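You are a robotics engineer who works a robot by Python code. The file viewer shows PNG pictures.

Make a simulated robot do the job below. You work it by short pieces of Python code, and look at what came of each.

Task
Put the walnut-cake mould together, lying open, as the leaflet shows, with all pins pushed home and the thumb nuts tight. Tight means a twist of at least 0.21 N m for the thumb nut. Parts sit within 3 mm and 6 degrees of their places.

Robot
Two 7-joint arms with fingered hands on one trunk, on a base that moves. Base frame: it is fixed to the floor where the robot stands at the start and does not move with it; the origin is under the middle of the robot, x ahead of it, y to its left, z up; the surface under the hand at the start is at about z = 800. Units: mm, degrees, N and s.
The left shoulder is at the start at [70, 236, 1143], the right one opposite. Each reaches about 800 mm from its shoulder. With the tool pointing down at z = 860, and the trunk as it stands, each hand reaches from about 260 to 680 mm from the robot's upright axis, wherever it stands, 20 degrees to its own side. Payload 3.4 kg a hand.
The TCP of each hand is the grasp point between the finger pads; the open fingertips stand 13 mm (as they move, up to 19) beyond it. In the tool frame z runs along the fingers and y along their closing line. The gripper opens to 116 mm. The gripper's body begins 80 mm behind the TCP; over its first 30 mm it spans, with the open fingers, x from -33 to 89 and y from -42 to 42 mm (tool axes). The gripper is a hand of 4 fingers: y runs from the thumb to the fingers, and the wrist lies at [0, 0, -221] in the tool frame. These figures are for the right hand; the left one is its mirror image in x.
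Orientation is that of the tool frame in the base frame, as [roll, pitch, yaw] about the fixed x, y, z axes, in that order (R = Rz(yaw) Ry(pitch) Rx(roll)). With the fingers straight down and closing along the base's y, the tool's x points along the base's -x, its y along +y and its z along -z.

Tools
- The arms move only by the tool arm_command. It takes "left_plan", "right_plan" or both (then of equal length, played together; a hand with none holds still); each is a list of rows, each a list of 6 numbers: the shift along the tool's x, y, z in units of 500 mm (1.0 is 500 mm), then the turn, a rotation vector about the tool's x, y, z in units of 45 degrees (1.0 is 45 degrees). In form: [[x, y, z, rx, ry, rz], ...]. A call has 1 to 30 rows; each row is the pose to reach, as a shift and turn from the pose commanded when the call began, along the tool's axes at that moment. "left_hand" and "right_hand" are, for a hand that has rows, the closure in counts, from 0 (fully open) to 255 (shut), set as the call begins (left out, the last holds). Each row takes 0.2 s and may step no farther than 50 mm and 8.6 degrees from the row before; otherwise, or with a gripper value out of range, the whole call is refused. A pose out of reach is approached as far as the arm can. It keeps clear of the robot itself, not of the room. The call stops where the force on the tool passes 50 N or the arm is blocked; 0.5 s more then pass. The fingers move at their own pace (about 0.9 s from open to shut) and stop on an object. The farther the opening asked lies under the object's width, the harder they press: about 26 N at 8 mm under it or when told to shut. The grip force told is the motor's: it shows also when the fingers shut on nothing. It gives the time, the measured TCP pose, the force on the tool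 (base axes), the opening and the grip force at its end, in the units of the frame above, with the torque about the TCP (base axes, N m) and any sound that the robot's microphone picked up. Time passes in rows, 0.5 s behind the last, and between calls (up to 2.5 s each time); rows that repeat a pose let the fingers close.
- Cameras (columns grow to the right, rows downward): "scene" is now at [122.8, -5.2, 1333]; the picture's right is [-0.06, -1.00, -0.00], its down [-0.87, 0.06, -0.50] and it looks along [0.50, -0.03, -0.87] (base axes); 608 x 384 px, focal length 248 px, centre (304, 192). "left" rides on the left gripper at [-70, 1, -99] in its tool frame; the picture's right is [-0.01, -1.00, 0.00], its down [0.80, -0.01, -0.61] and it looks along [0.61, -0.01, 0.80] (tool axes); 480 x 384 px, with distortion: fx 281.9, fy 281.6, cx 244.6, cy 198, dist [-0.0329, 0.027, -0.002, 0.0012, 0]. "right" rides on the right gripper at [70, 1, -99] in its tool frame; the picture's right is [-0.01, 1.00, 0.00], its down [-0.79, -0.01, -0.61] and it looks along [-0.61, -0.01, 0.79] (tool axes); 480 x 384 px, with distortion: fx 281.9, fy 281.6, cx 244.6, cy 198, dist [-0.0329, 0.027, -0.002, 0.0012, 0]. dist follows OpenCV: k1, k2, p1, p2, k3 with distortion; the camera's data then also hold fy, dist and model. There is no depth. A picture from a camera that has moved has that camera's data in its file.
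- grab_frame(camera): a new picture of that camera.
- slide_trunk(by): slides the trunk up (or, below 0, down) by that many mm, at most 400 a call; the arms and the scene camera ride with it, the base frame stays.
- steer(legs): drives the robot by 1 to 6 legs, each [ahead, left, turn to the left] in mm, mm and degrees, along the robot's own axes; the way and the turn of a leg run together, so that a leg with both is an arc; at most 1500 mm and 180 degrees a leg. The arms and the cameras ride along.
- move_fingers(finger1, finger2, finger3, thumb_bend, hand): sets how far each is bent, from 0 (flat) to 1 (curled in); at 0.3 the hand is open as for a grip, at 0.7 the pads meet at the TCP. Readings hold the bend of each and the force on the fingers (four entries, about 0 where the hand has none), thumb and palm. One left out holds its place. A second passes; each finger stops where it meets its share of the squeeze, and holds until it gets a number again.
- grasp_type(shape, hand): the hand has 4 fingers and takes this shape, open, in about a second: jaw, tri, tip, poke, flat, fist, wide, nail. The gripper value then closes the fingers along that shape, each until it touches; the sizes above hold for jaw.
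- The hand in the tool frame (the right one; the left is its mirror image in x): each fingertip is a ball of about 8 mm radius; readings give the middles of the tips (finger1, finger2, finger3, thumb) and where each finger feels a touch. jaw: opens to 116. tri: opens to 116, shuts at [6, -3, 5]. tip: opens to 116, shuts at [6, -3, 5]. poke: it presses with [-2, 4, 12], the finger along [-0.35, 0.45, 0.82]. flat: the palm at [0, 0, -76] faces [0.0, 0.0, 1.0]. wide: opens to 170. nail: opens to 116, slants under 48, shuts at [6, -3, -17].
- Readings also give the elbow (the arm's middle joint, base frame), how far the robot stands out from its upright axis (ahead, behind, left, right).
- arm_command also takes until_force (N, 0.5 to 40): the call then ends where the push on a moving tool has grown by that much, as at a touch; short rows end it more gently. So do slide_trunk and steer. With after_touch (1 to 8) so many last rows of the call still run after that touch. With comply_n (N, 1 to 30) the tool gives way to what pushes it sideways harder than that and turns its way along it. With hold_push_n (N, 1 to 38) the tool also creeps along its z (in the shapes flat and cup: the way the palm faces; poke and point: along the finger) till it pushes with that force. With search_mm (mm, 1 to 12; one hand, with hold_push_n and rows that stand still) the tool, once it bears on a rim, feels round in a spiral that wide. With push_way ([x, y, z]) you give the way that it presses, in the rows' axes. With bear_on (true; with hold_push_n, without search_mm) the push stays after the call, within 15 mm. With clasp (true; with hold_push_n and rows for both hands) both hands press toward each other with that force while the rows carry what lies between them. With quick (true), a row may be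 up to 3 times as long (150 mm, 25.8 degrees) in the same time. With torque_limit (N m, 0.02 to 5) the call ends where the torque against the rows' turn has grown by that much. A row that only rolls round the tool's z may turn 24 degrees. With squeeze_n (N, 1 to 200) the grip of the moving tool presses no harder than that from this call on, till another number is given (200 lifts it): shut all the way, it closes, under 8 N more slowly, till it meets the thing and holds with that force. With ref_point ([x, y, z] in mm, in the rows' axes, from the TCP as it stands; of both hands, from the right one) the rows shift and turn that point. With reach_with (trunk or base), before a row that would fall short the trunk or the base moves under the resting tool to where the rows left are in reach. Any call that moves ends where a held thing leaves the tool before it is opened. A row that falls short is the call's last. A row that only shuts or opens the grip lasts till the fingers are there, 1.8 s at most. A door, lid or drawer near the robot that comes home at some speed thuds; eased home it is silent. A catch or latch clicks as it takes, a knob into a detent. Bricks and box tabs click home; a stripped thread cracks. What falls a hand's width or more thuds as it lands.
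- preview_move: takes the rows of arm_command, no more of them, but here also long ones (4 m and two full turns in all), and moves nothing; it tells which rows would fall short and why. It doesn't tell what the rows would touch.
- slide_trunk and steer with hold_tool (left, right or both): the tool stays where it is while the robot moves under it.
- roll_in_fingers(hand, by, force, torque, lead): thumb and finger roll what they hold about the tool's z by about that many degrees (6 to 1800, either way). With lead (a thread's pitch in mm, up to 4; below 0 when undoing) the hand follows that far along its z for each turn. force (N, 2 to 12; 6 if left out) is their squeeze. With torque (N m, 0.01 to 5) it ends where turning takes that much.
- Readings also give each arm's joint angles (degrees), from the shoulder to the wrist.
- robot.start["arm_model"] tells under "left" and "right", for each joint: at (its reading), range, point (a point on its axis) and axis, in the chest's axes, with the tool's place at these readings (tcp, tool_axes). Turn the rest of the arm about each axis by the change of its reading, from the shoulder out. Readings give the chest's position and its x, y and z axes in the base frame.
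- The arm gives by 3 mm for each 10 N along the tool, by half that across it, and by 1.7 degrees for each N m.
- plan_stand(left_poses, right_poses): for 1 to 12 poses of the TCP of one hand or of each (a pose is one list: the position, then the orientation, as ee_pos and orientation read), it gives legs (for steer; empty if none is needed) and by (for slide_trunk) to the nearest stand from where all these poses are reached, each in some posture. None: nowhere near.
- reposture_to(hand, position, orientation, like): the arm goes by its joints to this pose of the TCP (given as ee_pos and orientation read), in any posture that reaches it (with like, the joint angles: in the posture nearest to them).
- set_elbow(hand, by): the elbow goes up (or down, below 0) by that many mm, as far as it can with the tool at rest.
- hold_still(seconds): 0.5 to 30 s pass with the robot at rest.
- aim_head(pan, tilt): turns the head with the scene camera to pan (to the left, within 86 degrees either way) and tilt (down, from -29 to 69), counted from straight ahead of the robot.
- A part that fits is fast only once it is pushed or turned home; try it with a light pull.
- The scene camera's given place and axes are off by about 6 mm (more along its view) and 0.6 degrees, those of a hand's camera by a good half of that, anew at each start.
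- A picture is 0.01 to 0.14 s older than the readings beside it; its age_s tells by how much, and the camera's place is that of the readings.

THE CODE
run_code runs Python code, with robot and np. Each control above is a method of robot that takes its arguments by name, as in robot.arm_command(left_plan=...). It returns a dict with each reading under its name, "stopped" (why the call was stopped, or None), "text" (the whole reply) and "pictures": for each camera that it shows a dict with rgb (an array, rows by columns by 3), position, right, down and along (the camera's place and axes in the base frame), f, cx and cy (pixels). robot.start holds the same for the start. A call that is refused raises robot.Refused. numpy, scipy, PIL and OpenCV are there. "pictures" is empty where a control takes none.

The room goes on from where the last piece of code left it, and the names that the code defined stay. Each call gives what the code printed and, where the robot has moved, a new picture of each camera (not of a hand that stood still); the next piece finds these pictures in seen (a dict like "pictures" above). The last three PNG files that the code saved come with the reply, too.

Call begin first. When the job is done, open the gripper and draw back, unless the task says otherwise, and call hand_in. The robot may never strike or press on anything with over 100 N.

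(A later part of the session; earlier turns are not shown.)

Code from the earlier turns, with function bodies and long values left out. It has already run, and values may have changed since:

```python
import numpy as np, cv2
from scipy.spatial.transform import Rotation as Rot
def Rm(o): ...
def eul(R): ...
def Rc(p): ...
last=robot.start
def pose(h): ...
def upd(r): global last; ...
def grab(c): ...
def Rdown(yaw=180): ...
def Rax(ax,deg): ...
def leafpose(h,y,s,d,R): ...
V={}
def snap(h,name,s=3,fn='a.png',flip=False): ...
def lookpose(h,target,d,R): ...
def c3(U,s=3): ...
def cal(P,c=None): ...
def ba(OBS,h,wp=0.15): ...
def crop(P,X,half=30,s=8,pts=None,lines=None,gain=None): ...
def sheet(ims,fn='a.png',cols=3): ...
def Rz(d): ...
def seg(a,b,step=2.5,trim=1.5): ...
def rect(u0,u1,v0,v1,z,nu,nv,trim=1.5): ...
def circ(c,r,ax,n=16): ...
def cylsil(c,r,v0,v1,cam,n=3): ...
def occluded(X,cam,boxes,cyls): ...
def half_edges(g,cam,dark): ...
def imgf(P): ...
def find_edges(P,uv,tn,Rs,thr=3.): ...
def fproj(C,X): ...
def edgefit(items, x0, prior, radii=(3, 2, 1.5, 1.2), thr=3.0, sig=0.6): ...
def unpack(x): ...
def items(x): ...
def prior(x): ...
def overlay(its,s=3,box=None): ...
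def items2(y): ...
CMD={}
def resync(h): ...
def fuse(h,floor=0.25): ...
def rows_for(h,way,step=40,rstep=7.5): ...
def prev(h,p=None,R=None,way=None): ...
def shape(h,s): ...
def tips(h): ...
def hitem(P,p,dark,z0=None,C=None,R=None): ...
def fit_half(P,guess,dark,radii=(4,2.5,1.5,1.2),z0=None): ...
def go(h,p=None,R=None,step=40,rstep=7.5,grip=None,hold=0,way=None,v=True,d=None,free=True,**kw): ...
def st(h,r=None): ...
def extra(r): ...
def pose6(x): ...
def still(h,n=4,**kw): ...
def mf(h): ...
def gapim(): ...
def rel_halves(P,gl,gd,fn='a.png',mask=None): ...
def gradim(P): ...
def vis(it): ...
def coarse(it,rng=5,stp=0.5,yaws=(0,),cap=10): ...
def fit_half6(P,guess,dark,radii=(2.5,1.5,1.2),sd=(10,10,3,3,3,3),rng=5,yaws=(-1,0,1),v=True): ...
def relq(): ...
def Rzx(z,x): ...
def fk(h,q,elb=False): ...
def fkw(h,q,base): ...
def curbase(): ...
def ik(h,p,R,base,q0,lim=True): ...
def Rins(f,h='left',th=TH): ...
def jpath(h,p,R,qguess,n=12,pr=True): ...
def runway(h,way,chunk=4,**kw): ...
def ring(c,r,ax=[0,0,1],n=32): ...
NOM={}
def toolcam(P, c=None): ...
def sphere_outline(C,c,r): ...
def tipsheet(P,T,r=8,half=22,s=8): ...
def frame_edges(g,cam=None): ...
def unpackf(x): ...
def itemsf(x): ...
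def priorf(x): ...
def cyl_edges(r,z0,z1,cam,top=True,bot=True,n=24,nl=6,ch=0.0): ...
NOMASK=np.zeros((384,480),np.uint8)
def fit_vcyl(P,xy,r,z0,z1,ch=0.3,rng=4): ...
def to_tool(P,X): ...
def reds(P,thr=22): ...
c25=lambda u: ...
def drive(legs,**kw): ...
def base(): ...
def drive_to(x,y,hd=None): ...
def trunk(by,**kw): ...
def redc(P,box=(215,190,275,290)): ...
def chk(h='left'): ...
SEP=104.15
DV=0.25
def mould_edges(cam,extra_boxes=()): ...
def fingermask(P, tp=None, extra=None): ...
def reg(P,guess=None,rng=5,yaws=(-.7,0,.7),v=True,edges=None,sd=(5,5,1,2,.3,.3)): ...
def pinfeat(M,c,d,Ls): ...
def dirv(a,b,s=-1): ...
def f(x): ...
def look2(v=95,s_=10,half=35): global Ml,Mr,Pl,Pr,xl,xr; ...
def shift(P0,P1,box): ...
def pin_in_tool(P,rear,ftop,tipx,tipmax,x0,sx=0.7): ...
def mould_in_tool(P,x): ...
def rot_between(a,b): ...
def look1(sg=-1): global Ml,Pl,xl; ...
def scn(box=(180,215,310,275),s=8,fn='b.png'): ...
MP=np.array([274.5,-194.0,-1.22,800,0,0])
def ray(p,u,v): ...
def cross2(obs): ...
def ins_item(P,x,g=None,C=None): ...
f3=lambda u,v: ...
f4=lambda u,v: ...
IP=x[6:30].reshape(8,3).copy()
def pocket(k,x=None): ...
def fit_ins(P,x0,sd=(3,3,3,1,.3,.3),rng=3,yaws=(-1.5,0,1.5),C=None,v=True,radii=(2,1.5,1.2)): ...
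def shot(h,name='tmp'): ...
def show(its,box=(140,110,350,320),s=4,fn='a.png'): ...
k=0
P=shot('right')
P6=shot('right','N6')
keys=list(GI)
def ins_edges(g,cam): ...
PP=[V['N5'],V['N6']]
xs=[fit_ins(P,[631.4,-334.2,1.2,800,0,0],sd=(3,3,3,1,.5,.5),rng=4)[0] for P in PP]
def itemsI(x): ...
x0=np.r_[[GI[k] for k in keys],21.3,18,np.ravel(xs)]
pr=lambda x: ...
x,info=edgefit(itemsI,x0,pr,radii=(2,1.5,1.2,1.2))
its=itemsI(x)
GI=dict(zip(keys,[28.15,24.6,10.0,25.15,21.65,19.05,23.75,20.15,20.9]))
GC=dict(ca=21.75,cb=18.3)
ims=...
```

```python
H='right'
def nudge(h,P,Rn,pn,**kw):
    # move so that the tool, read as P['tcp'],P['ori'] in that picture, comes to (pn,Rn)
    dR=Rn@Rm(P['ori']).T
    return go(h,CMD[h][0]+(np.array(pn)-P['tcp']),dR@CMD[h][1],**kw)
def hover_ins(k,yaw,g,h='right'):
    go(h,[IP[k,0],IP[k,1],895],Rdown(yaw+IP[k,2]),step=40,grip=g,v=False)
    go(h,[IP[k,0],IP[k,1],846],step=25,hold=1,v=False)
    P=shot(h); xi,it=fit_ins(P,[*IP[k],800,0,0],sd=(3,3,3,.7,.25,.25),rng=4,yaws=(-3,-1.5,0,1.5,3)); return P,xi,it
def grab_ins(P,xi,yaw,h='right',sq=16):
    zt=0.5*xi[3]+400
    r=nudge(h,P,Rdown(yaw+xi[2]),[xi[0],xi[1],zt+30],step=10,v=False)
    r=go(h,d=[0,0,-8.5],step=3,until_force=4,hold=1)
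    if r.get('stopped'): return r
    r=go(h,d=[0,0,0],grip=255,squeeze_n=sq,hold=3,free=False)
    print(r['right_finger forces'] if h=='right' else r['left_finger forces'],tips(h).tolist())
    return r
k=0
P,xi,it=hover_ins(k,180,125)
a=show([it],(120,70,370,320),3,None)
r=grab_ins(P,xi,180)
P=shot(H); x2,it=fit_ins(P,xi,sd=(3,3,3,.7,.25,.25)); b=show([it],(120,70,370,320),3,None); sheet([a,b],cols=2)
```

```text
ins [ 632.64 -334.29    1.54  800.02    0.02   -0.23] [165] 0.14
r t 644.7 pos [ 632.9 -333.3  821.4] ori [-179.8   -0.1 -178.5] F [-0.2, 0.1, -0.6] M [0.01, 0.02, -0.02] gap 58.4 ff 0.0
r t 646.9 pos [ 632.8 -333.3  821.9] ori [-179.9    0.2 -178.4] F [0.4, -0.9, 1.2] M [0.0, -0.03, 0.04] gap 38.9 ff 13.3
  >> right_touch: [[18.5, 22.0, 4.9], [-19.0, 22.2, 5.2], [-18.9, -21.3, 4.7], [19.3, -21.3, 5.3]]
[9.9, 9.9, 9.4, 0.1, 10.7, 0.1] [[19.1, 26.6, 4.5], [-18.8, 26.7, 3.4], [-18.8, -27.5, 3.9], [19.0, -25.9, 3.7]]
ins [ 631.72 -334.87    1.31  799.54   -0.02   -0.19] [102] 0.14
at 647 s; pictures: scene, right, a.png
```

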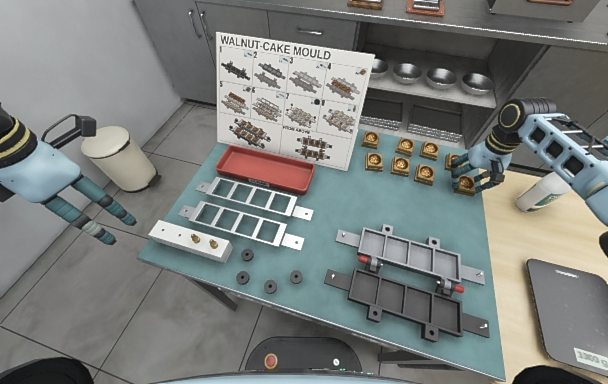

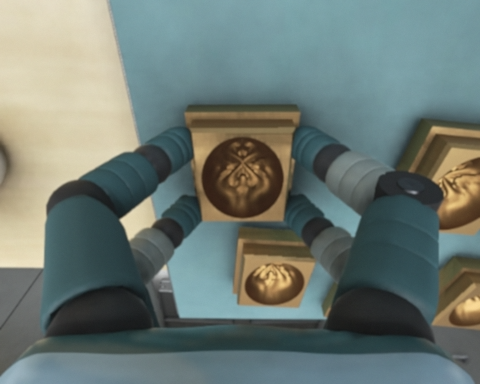

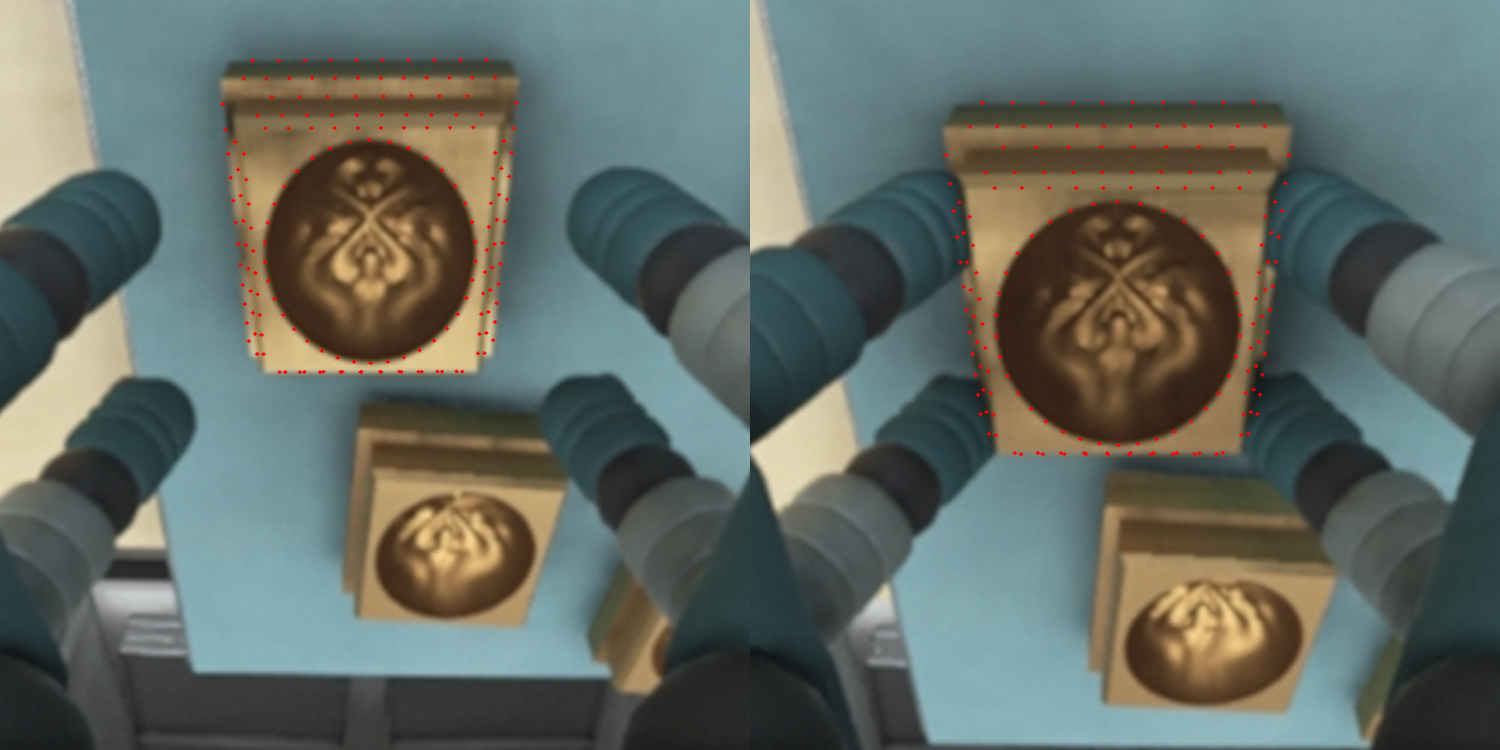

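```python
def in_tool(P,x):
    R,t=pose6(x); Rt=Rm(P['ori']); return Rt.T@R,Rt.T@(t-P['tcp'])
def from_tool(P,Rl,tl):
    Rt=Rm(P['ori']); R=Rt@Rl; t=P['tcp']+Rt@tl; yaw=np.degrees(np.arctan2(R[1,0],R[0,0])); rv=np.degrees(Rot.from_matrix(Rz(yaw).T@R).as_rotvec())
    return np.array([t[0],t[1],yaw,t[2],rv[0],rv[1]])
HELD=in_tool(P,x2); print(HELD[1])
r=go(H,d=[0,0,40],step=8,hold=2); print(mf(H))
P=shot(H); x3,it=fit_ins(P,from_tool(P,*HELD),sd=(1,1,1,.7,.7,.7),rng=1,yaws=(0,)); HELD=in_tool(P,x3); print(HELD[1])
r=go(H,[480,-300,900],Rdown(180),step=30)
trunk(110,hold_tool='right')
pk=pocket(3)
r=go(H,[pk[0],pk[1],890],Rdown(180+MP[2]),step=30,hold=1)
print(last['right_joint angles'],last['right_elbow'])
P=shot(H); x3,it=fit_ins(P,from_tool(P,*HELD),sd=(1,1,1,.7,.7,.7),rng=1,yaws=(0,)); print(in_tool(P,x3)[1]); show([it],(0,0,480,384),2)
```

```text
[ 1.2  -1.5  22.36]
r t 648.4 pos [ 634.  -334.6  860.6] ori [ 179.6    0.  -179. ] F [-0.4, 0.1, -1.1] M [0.01, 0.01, 0.02] gap 39.4 ff 16.0
  >> right_touch: [[18.8, 22.1, 4.7], [-19.0, 22.3, 5.0], [-19.0, -21.1, 5.4], [17.9, -20.9, 3.8]]
[-0.15 -0.09 -1.07]
ins [ 631.34 -335.42    0.91  839.63    0.37    0.03] [72] 0.18
[ 2.67 -0.92 20.96]
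r t 650.7 pos [ 480.  -300.3  901.2] ori [ 179.9   -0.3 -179.9] F [0.4, 0.2, -1.9] M [0.0, 0.0, 0.04] gap 39.2 ff 16.2
  >> right_touch: [[19.1, 22.2, 4.9], [-18.6, 21.7, 5.3], [-19.5, -20.3, 4.8], [18.9, -21.2, 3.8]]
trunk [-12.9, -60.5, 1278.6] None [-784.0, 156.0]
r t 655.3 pos [ 284.8 -275.   889.7] ori [179.8  -0.1 178.7] F [0.1, -0.2, -0.9] M [0.02, -0.01, -0.01] gap 39.2 ff 16.3
  >> right_touch: [[18.3, 21.2, 3.3], [-18.7, 22.1, 5.0], [-19.0, -20.7, 4.7], [19.1, -21.1, 4.1]]
  >> right hand out of reach, approached as far as the arm can: row 7 (row 7: joint 4 at its end (1 is at the shoulder); short by 13.0 mm and 0.0 degrees)
[35.0, 92.0, -81.3, 143.7, 50.6, -63.0, -11.0] [208.0, -531.4, 1265.3]
ins [ 283.3  -275.29   -1.49  869.76    0.28   -1.79] [50] 0.2
[ 1.46 -0.4  19.95]
at 655 s; pictures: scene, right, left, a.png
```

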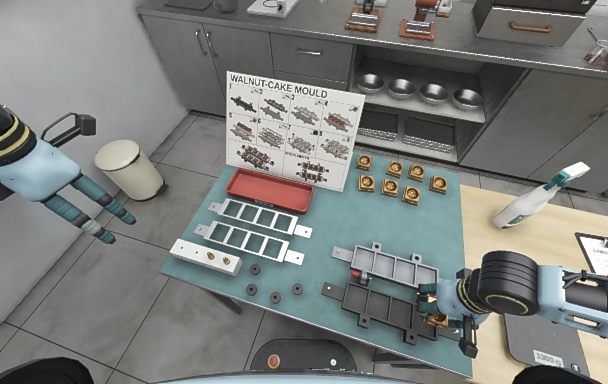

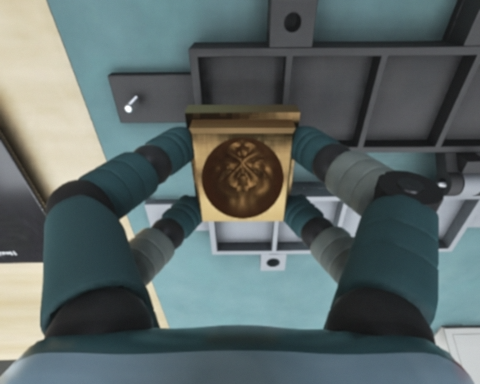

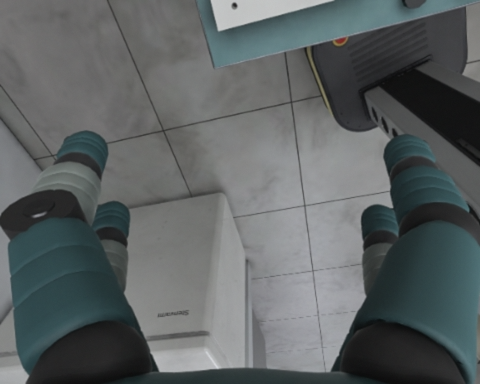

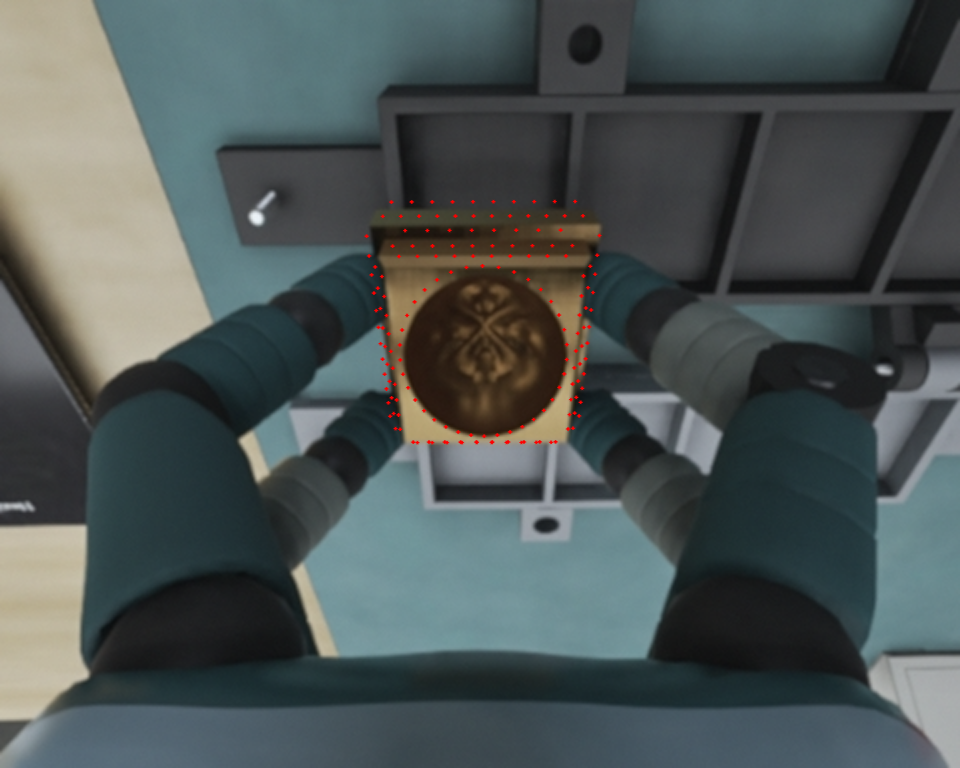

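```python
def fingermask2(P,rad=9.5,rad2=12.5):
    h=P['hand']; T=toolcam(P); tp=P['tips']; m=np.zeros((384,480),np.uint8); m[(362 if h=='left' else 320):]=1
    for t in tp:
        sy=np.sign(t[1]) if abs(t[1])>1e-6 else 1; root=np.array([t[0],sy*28,-80.])
        d=t-root; L=np.linalg.norm(d); a,b=54.,54.; x=(a*a-b*b+L*L)/(2*L); hh=np.sqrt(max(a*a-x*x,0)); n=np.array([0,d[2],-d[1]])/L*sy
        mid=root+d/L*x+n*hh
        for q,rr in list(zip(np.linspace(t,mid,14),np.linspace(rad,rad2,14)))+[(q,rad2+1) for q in np.linspace(mid,root,14)]:
            uv=fproj(T,q[None])[0]; dep=(q-T['position'])@T['along']
            if dep>10: cv2.circle(m,(int(uv[0]),int(uv[1])),int(282*rr/dep*(1+((uv[0]-244)/282)**2)**.5),1,-1)
    return m
def ins_hull(P,x,grow=3):
    R,t=pose6(x); g=GI
    X=np.array([[sx*a,sy*b,z] for a,b,z in((g['a1'],g['b1'],0),(g['a1'],g['b1'],g['h1']),(g['a2'],g['b2'],g['h2']),(g['a3'],g['b3'],g['h3'])) for sx in(-1,1) for sy in(-1,1)])
    m=np.zeros((384,480),np.uint8); cv2.fillConvexPoly(m,cv2.convexHull(np.round(fproj(cal(P),X@R.T+t)).astype(np.int32)),1)
    return cv2.dilate(m,np.ones((2*grow+1,2*grow+1),np.uint8)) if grow else m
def fit_held(P,held,v=True,rng=0):
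    x0=from_tool(P,*held); Q=dict(P); Q['mask']=fingermask2(P,6.5,10)
    x,it=fit_ins(Q,x0,sd=(1,1,1,.5,.5,.5),rng=rng,yaws=(0,),v=v,radii=(1.5,1.2)); return x,it
trunk(50,hold_tool='right')
r=go(H,[pk[0]+1.2,pk[1]+1,848.5],Rdown(180+MP[2]),step=15,hold=1)
P=shot(H); xh,it=fit_held(P,HELD); print(in_tool(P,xh)[1],HELD[1])
Q=dict(P); Q['mask']=P['mask']|ins_hull(P,xh); xm,M,im_=reg(Q)
show([it,im_],(0,0,480,330),3);
```

```text
trunk [-12.9, -60.2, 1326.7] None [-834.0, 106.0]
r t 658.1 pos [ 276.5 -275.8  849.7] ori [-179.9    0.5  178.6] F [0.1, -0.4, -1.7] M [-0.02, 0.0, -0.02] gap 39.3 ff 16.1
  >> right_touch: [[18.8, 21.7, 4.2], [-18.9, 22.0, 4.7], [-18.7, -20.4, 4.3], [18.8, -21.0, 4.2]]
ins [ 273.29 -276.22   -1.26  828.72   -0.1    -0.84] [76] 0.2
[ 3.38 -0.46 20.96] [ 2.67 -0.92 20.96]
reg [ 275.61 -194.36   -1.19  798.98    0.08    0.01] [200] 0.22
at 658 s; pictures: scene, right, left, a.png
```

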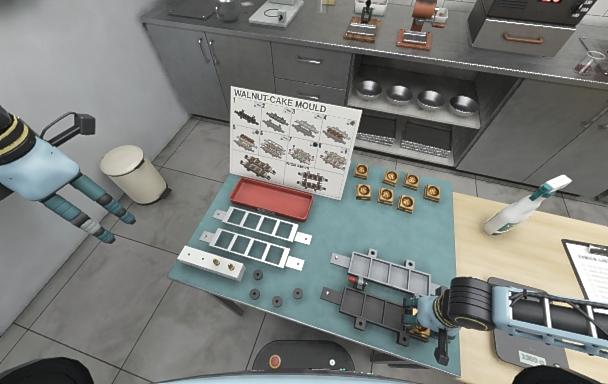

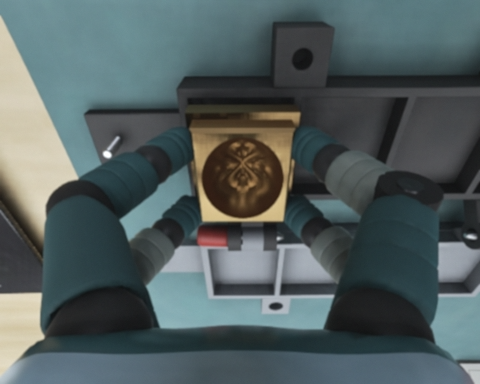

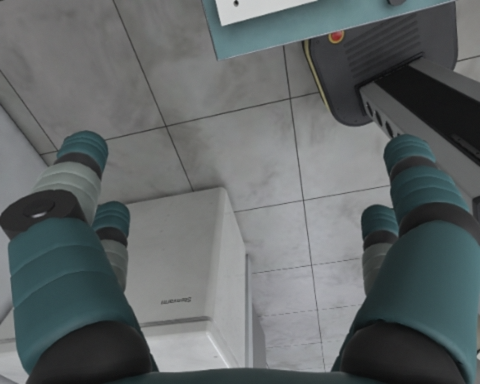

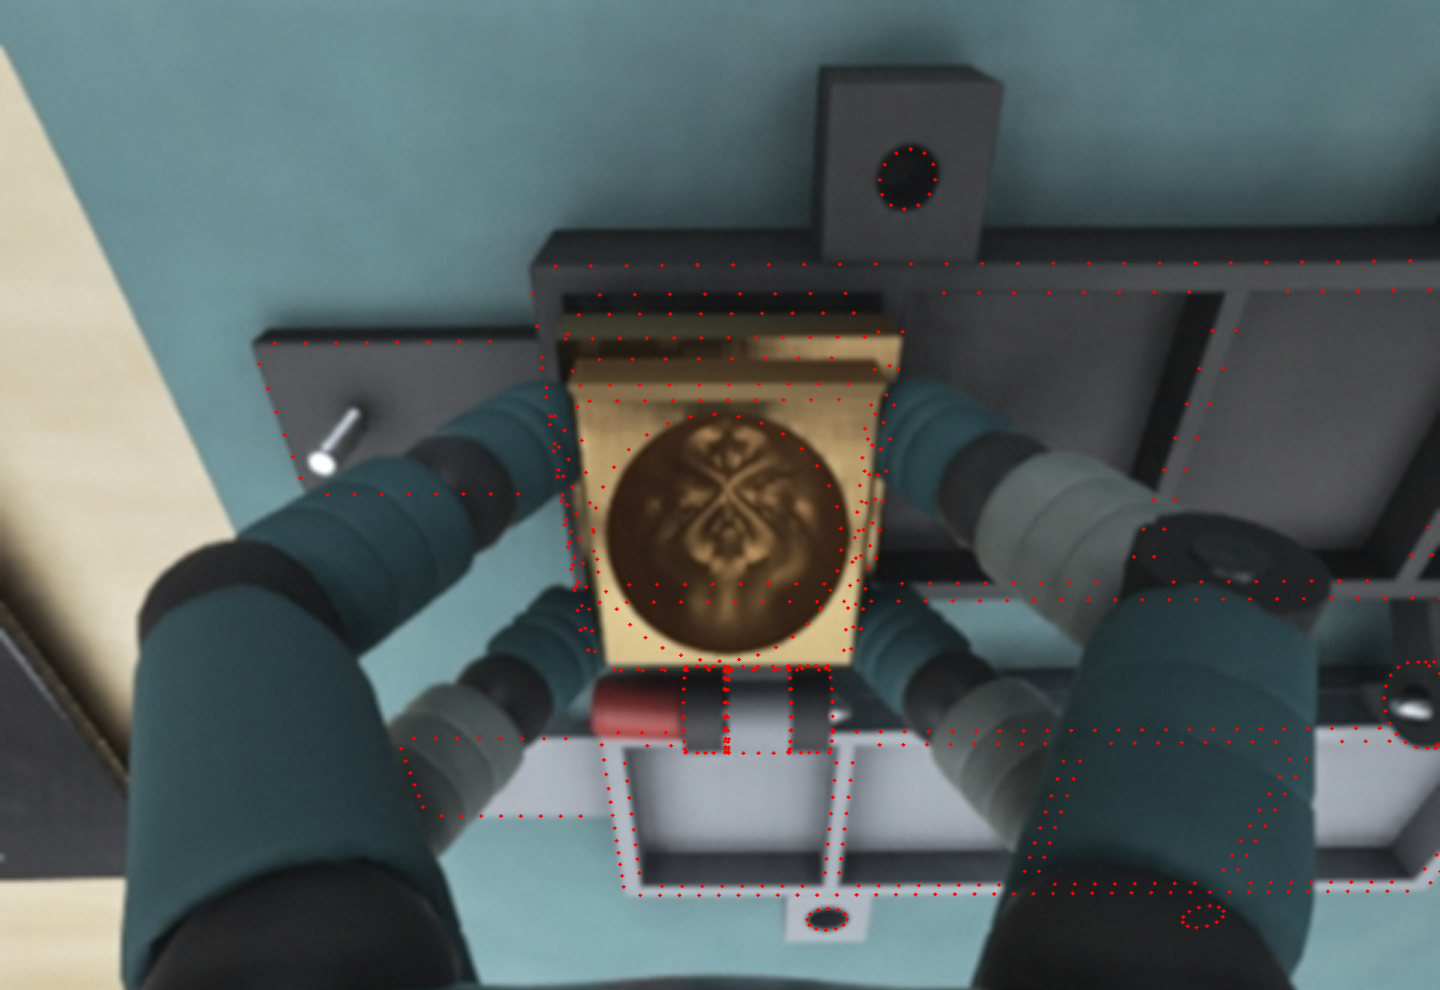

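```python
def fit_held(P,held,v=True,sd=(1.5,1.5,1.5,1.5,.4,.4)):
    x0=from_tool(P,*held); Q=dict(P); Q['mask']=NOMASK; C=cal(P)
    E,bx,cy=ins_edges(GI,None); Rl,tl=held
    Xt=E[:,:3]@Rl.T+tl; Tt=E[:,3:]@Rl.T
    cav=np.arange(len(E))>=len(E)-36
    side=(np.abs(Tt[:,0])>0.8)&~cav
    far2=(~cav)&(~side)&(Xt[:,0]*(1 if P['hand']=='right' else -1)<0)&(E[:,2]<20)
    keep=~side&~far2
    E=E[keep]
    def it(x):
        R,t=pose6(x); return [(Q,C,E,R,t,bx,cy)]
    x,info=edgefit(it,x0,lambda x:(x-x0)/np.array(sd),radii=(2,1.5,1.2))
    if v: print('held',x,info['n'],round(info['mad'],2),'in tool',in_tool(P,x)[1])
    return x,it(x)[0]
H0=(HELD[0],np.array([2.0,-0.8,22.0]))
xh,it=fit_held(P,H0)
for sd in ((1.5,1.5,1.5,1.5,.1,.1),(1.5,1.5,1.5,1.5,2,2)): fit_held(P,H0,sd=sd)
def relpock(k,xh,xm):
    Rm_,tm=pose6(xm); Ri,ti=pose6(xh); c=np.array([0 if k<4 else SEP,(1.5-k%4)*54+(0 if k<4 else DV),0])
    d=Rm_.T@(ti-tm)-c; return d,(xh[2]-xm[2]+90)%180-90
print(relpock(3,xh,xm))
show([it],(170,85,320,235),6);
```

```text
held [ 274.91 -276.58   -2.05  828.14   -0.14   -0.47] [18] 0.2 in tool [ 1.76 -0.78 21.55]
held [ 274.92 -276.58   -2.05  828.13   -0.13   -0.47] [18] 0.2 in tool [ 1.75 -0.78 21.55]
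held [ 274.87 -276.61   -2.07  828.17   -0.24   -0.43] [18] 0.2 in tool [ 1.79 -0.81 21.51]
(array([ 1.01, -1.18, 29.27]), np.float64(-0.862296412283996))
at 658 s; pictures: a.png
```

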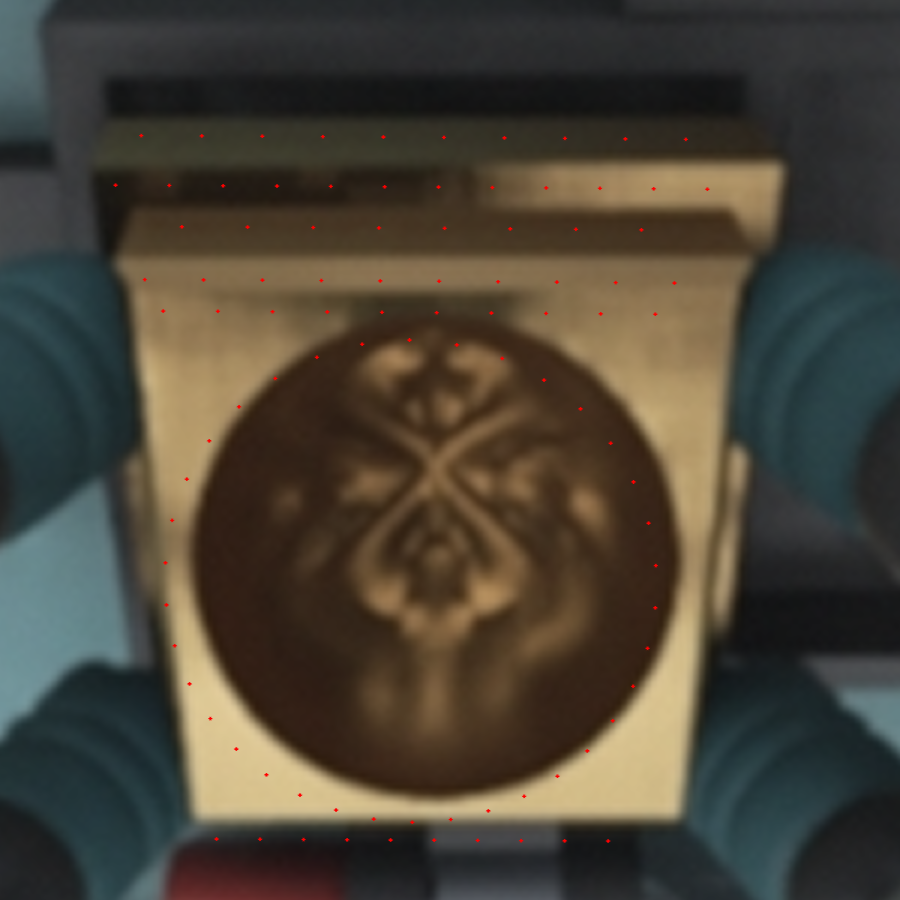

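```python
print(NOM)
def toolpose(P):
    Rt=Rc(P)@NOM[P['hand']][1].T; return np.array(P['position'])-Rt@NOM[P['hand']][0],Rt
for n in ['N1','N2','N3','N4','N5','N6','tmp','H1','H2']:
    p_,R_=toolpose(V[n]); print(n,p_-V[n]['tcp'],np.degrees(Rot.from_matrix(Rm(V[n]['ori']).T@R_).as_rotvec()))
```

```text
{'left': (array([-69.78,   0.55, -99.15]), array([[-0.01,  0.79,  0.61],
       [-1.  , -0.01, -0.01],
       [-0.  , -0.61,  0.79]])), 'right': (array([ 69.91,   0.56, -99.  ]), array([[-0.01, -0.79, -0.61],
       [ 1.  , -0.01, -0.01],
       [ 0.  , -0.61,  0.79]]))}
N1 [-0.05 -1.25 -0.29] [ 0.01 -0.06  0.09]
N2 [-0.06 -1.21 -0.17] [-0.09 -0.09  0.12]
N3 [ 1.72 -0.88 -0.27] [ 0.03 -0.05 -0.02]
N4 [ 0.61 -2.09  0.92] [ 0.04 -0.1  -0.11]
N5 [-0.51 -0.71  1.39] [-0.04 -0.09  0.09]
N6 [ 0.   -1.11  0.34] [-0.06 -0.13 -0.02]
tmp [-0.97  0.89 -0.79] [ 0.08  0.   -0.08]
H1 [ 0.06 -1.52 -1.47] [ 0.12 -0.11  0.04]
H2 [-2.36 -0.48  0.38] [-0.1  -0.11  0.05]
at 658 s; pictures: none, as the robot has not moved
```

```python
def shot(h,name='tmp'):
    P=snap(h,name,fn=None); p_,R_=toolpose(P); P['tcp']=p_; P['ori']=eul(R_); P['tips']=tips(h); P['mask']=fingermask(P); return P
P=shot(H)
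def fit_held2(P,held):
    x0=from_tool(P,*held); Q=dict(P); Q['mask']=fingermask2(P,5,9)
    s,d,yw=coarse(ins_item(Q,x0),3,yaws=(-1,0,1),cap=25); x0[:2]+=d[:2]; x0[2]+=yw
    return fit_held(P,in_tool(P,x0))
xh,it=fit_held2(P,(np.array([[1,0,0],[0,1,0],[0,0,1.]])@Rdown(180).T,np.array([2.0,-0.5,22.0]))); HELD=in_tool(P,xh)
def reg_held(P,xh,guess=None,mask=None):
    Q=dict(P); Q['mask']=P['mask']|ins_hull(P,xh)
    for k in PLACED: Q['mask']=Q['mask']|ins_hull(P,[*pocket(k)[:2],MP[2],810,0,0],2)
    return reg(Q,guess,rng=3,yaws=(0,))
PLACED=[]
xm,M,im_=reg_held(P,xh)
print(relpock(3,xh,xm))
show([it,im_],(150,60,340,260),5);
```

```text
held [ 274.15 -274.73   -1.43  826.38   -0.24   -0.59] [91] 0.13 in tool [ 1.58  0.23 22.52]
reg [ 275.57 -194.37   -1.19  799.04    0.08    0.03] [201] 0.21
(array([ 0.23,  0.68, 27.45]), np.float64(-0.24186359092172438))
at 658 s; pictures: a.png
```

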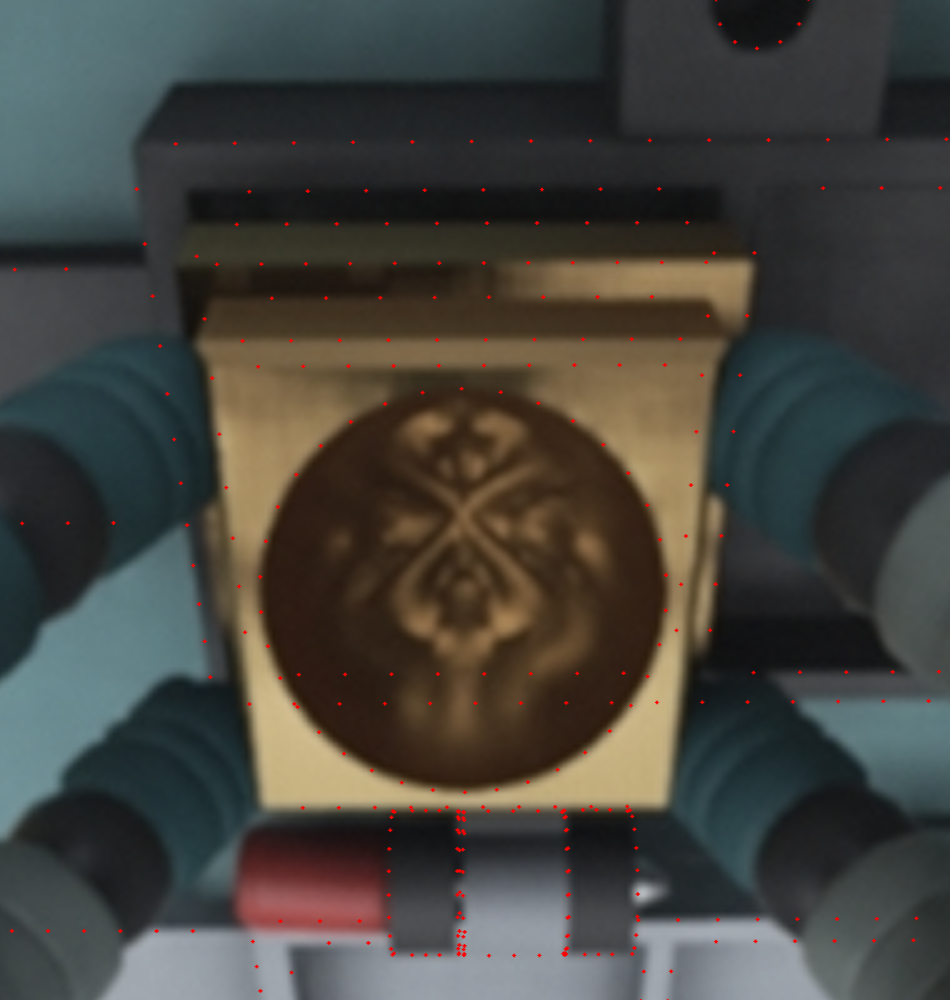

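```python
def align(k,z,h='right',v=True,move=True):
    global HELD,xm,xh,P,it,im_
    P=shot(h); xh,it=fit_held(P,HELD,v=False); HELD=in_tool(P,xh)
    xm,M,im_=reg_held(P,xh); d,dy=relpock(k,xh,xm); print('   rel',d,round(dy,2),'tool',HELD[1],'tilt',xh[4:]-xm[4:])
    if move:
        dd=Rz(xm[2])@np.array([-d[0],-d[1],z-d[2]]); dR=Rz(-dy); ti=pose6(xh)[1]
        go(h,CMD[h][0]+dd+(dR-np.eye(3))@(P['tcp']-ti),dR@CMD[h][1],step=3,hold=2,free=False,v=False)
    return d,dy
d,dy=align(3,22.0)
d,dy=align(3,22.0,move=False)
show([it,im_],(150,60,340,260),5);
```

```text
reg [ 275.54 -194.4    -1.17  799.06    0.11    0.02] [205] 0.2
   rel [ 0.29  0.7  27.4 ] -0.27 tool [ 1.52  0.22 22.59] tilt [-0.38 -0.68]
reg [ 277.09 -194.99   -1.24  798.56    0.14    0.08] [214] 0.19
   rel [ 0.01 -0.21 22.34] 0.17 tool [ 1.63  0.22 22.51] tilt [-0.42 -0.62]
at 659 s; pictures: scene, right, a.png
```

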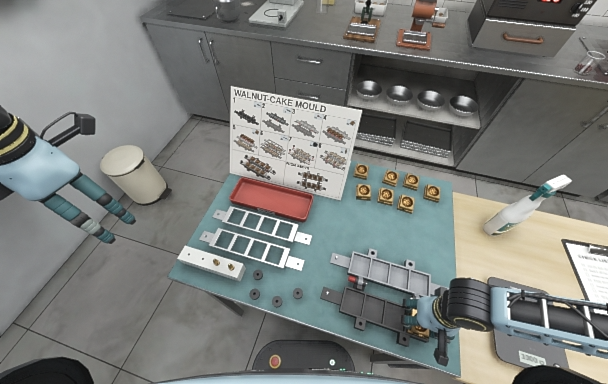

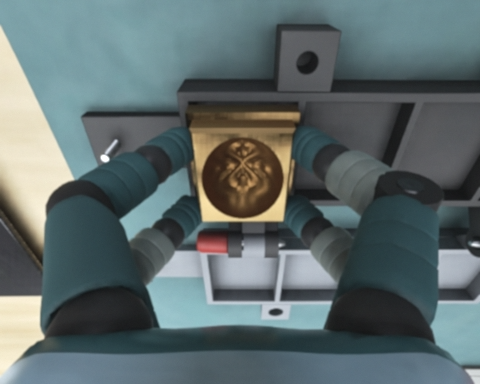

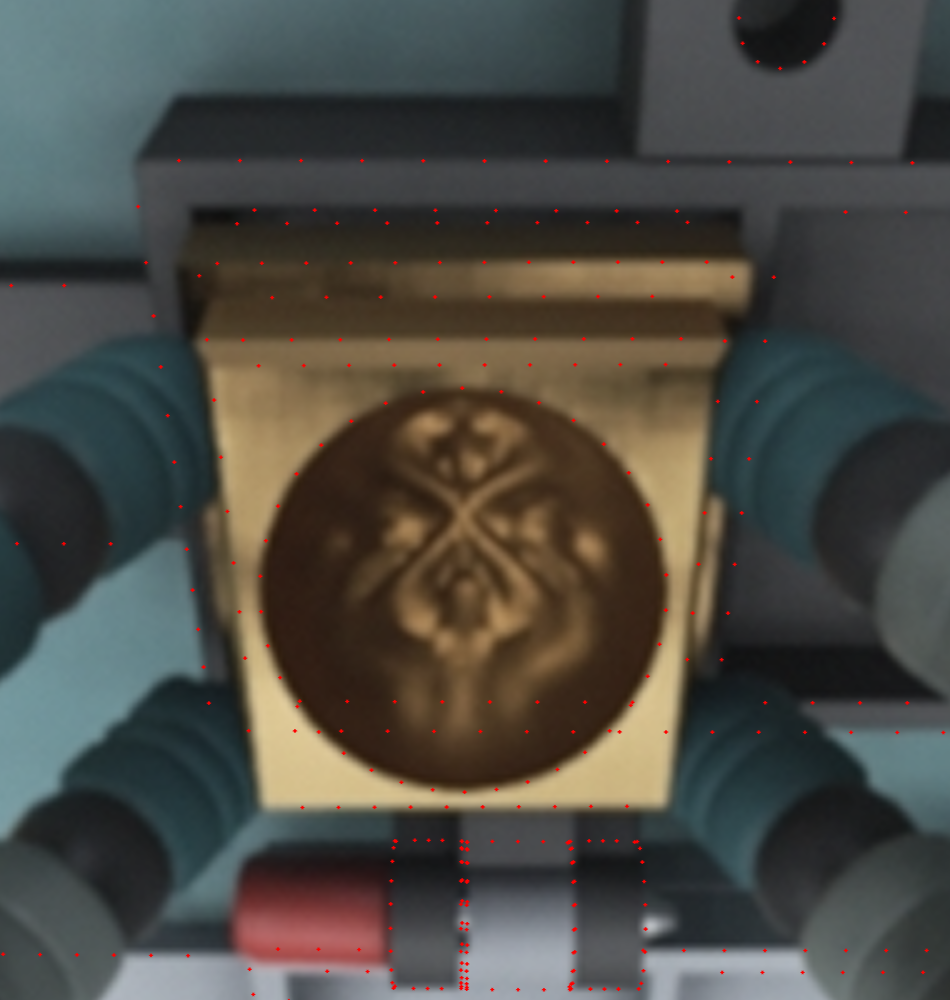

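```python
r=go(H,d=[0,0,-14],step=1.0,until_force=4,free=False)
d,dy=align(3,22.0,move=False)
show([it,im_],(150,60,340,260),5);
```

```text
r t 661.7 pos [ 276.4 -274.9  835.5] ori [-179.8    0.4  179.2] F [0.4, -0.2, -1.6] M [0.01, 0.0, 0.03] gap 39.1 ff 16.4
  >> right_touch: [[19.4, 21.7, 3.8], [-18.4, 21.7, 4.1], [-19.2, -21.7, 4.0], [18.6, -20.9, 3.6]]
  >> stopped in row 11 (right hand): force reached
reg [ 276.22 -193.35   -1.26  800.03    0.05    0.03] [210] 0.24
   rel [-0.03 -0.   13.94] 0.19 tool [ 1.69 -0.01 22.37] tilt [-0.27 -0.48]
at 662 s; pictures: scene, right, a.png
```

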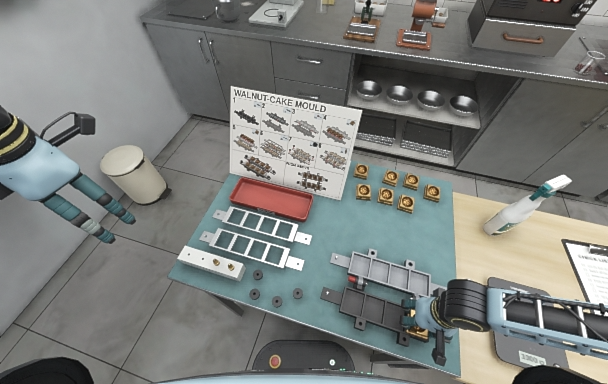

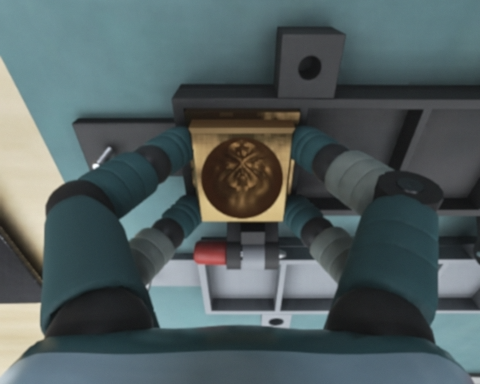

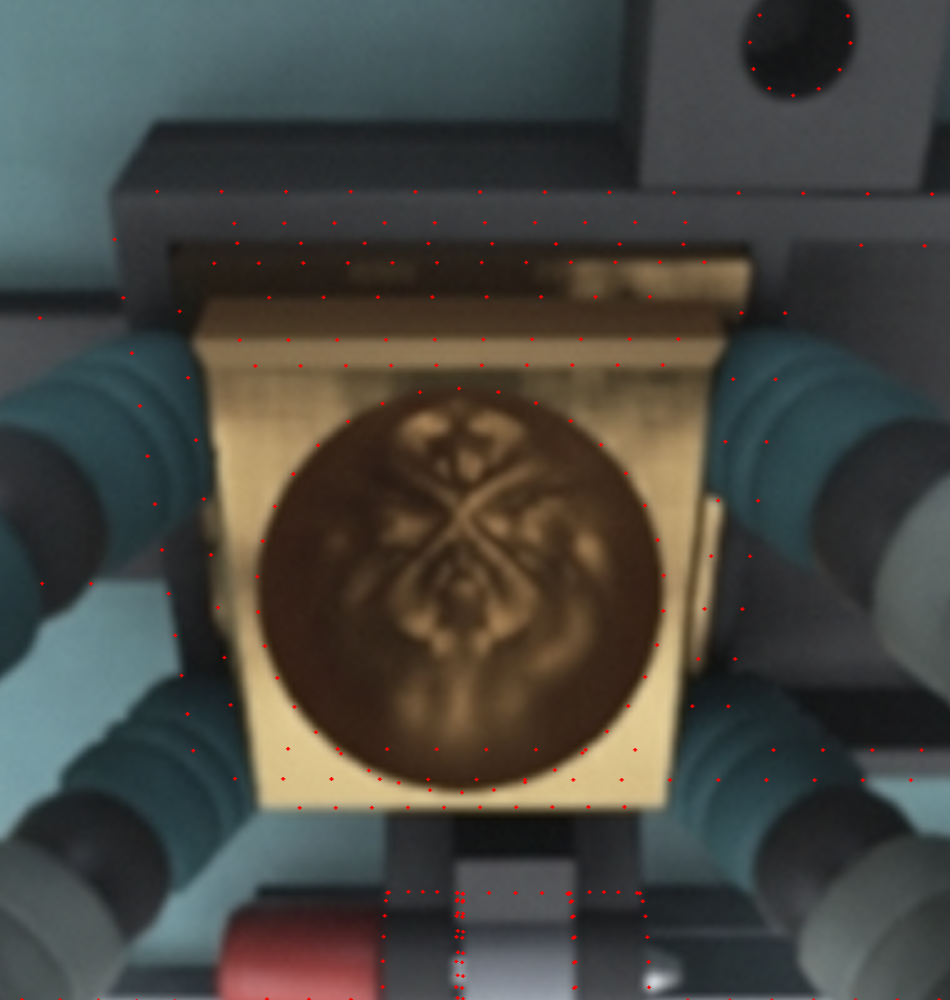

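```python
r=go(H,d=[0,0,-2.5],step=0.5,until_force=8,free=False,hold=3); print(mf(H),r['right_finger forces'])
d,dy=align(3,22.0,move=False)
show([it,im_],(150,60,340,260),5);
```

```text
r t 663.7 pos [ 276.2 -275.3  835.5] ori [-179.8    0.4  179.2] F [0.4, 0.1, -0.7] M [0.01, 0.02, 0.02] gap 39.1 ff 16.4
  >> right_touch: [[19.2, 22.4, 3.9], [-18.7, 22.2, 5.1], [-18.9, -22.2, 4.3], [19.6, -20.6, 3.8]]
  >> stopped in row 7 (right hand): force reached
[ 0.52 -0.58  5.11] [14.8, 15.3, 15.3, 0.1, 15.0, 0.0]
reg [ 276.28 -193.4    -1.19  800.      0.05    0.05] [203] 0.24
   rel [-0.29 -0.3  14.01] 0.17 tool [ 1.7  -0.05 22.33] tilt [-0.21 -0.51]
at 664 s; pictures: scene, a.png
```

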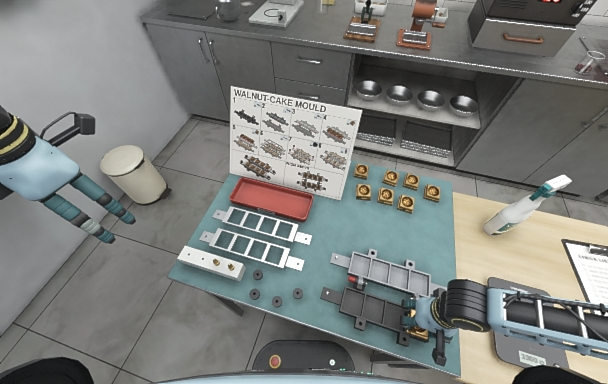

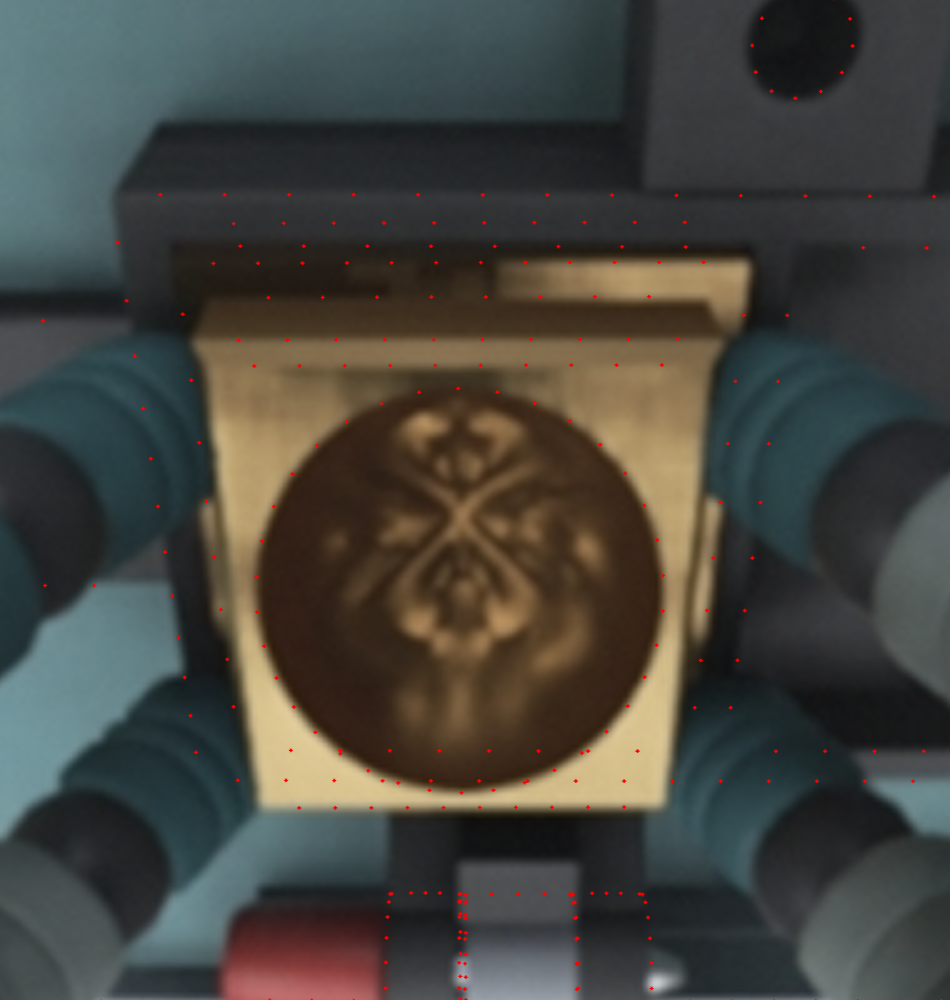

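```python
r=go(H,d=[0,0,0.5],grip=135,hold=3,free=False)
r=go(H,d=[0,0,25],step=8,hold=1)
P=shot(H); PLACED=[3]
def check_ins(P,k,z=10,v=True):
    Q=dict(P); Q['mask']=P['mask'].copy()
    for j in PLACED: Q['mask']|=ins_hull(P,[*pocket(j)[:2],MP[2],810,0,0],2)
    xm,M,im_=reg(Q,rng=3,yaws=(0,),v=v)
    Q=dict(P); Q['mask']=fingermask2(P,8,11); C=cal(P)
    E,bx,cy=ins_edges(GI,None); E=E[E[:,2]>15]
    x0=np.array([*pocket(k,xm)[:2],xm[2],xm[3]+z,0,0]); best=None
    for dz in np.arange(-2,5,0.5):
        x=x0+[0,0,0,dz,0,0]; R,t=pose6(x); s=coarse((Q,C,E,R,t,bx,cy),0.5,cap=25)[0]
        if best is None or s>best[0]: best=(s,x)
    x0=best[1]
    it=lambda x:[(Q,C,E,*pose6(x),bx,cy)]
    x,info=edgefit(it,x0,lambda x:(x-x0)/[.5,.5,.5,2,1,1],radii=(1.5,1.2))
    d,dy=relpock(k,x,xm); print('pocket',k,'rel',d,round(dy,2),'tilt',x[4:]-xm[4:],info['n'],round(info['mad'],2)); return it(x)[0],im_
it,im_=check_ins(P,3); show([it,im_],(150,30,340,230),5);
```

```text
r t 665.7 pos [ 275.9 -275.2  835.3] ori [-179.8    0.5  179.2] F [0.9, -0.4, -0.1] M [-0.02, 0.01, 0.01] gap 54.6 ff 0.1
r t 667.1 pos [ 276.7 -277.7  859.6] ori [-179.8    0.5  179.2] F [-0.3, -0.4, 0.7] M [-0.01, -0.02, 0.02] gap 54.6 ff 0.0
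reg [ 276.23 -194.01   -1.29  799.66    0.04    0.09] [248] 0.2
pocket 3 rel [ 0.1  -0.11 10.21] -0.08 tilt [ 0.11 -0.8 ] [112] 0.12
at 667 s; pictures: scene, right, a.png
```

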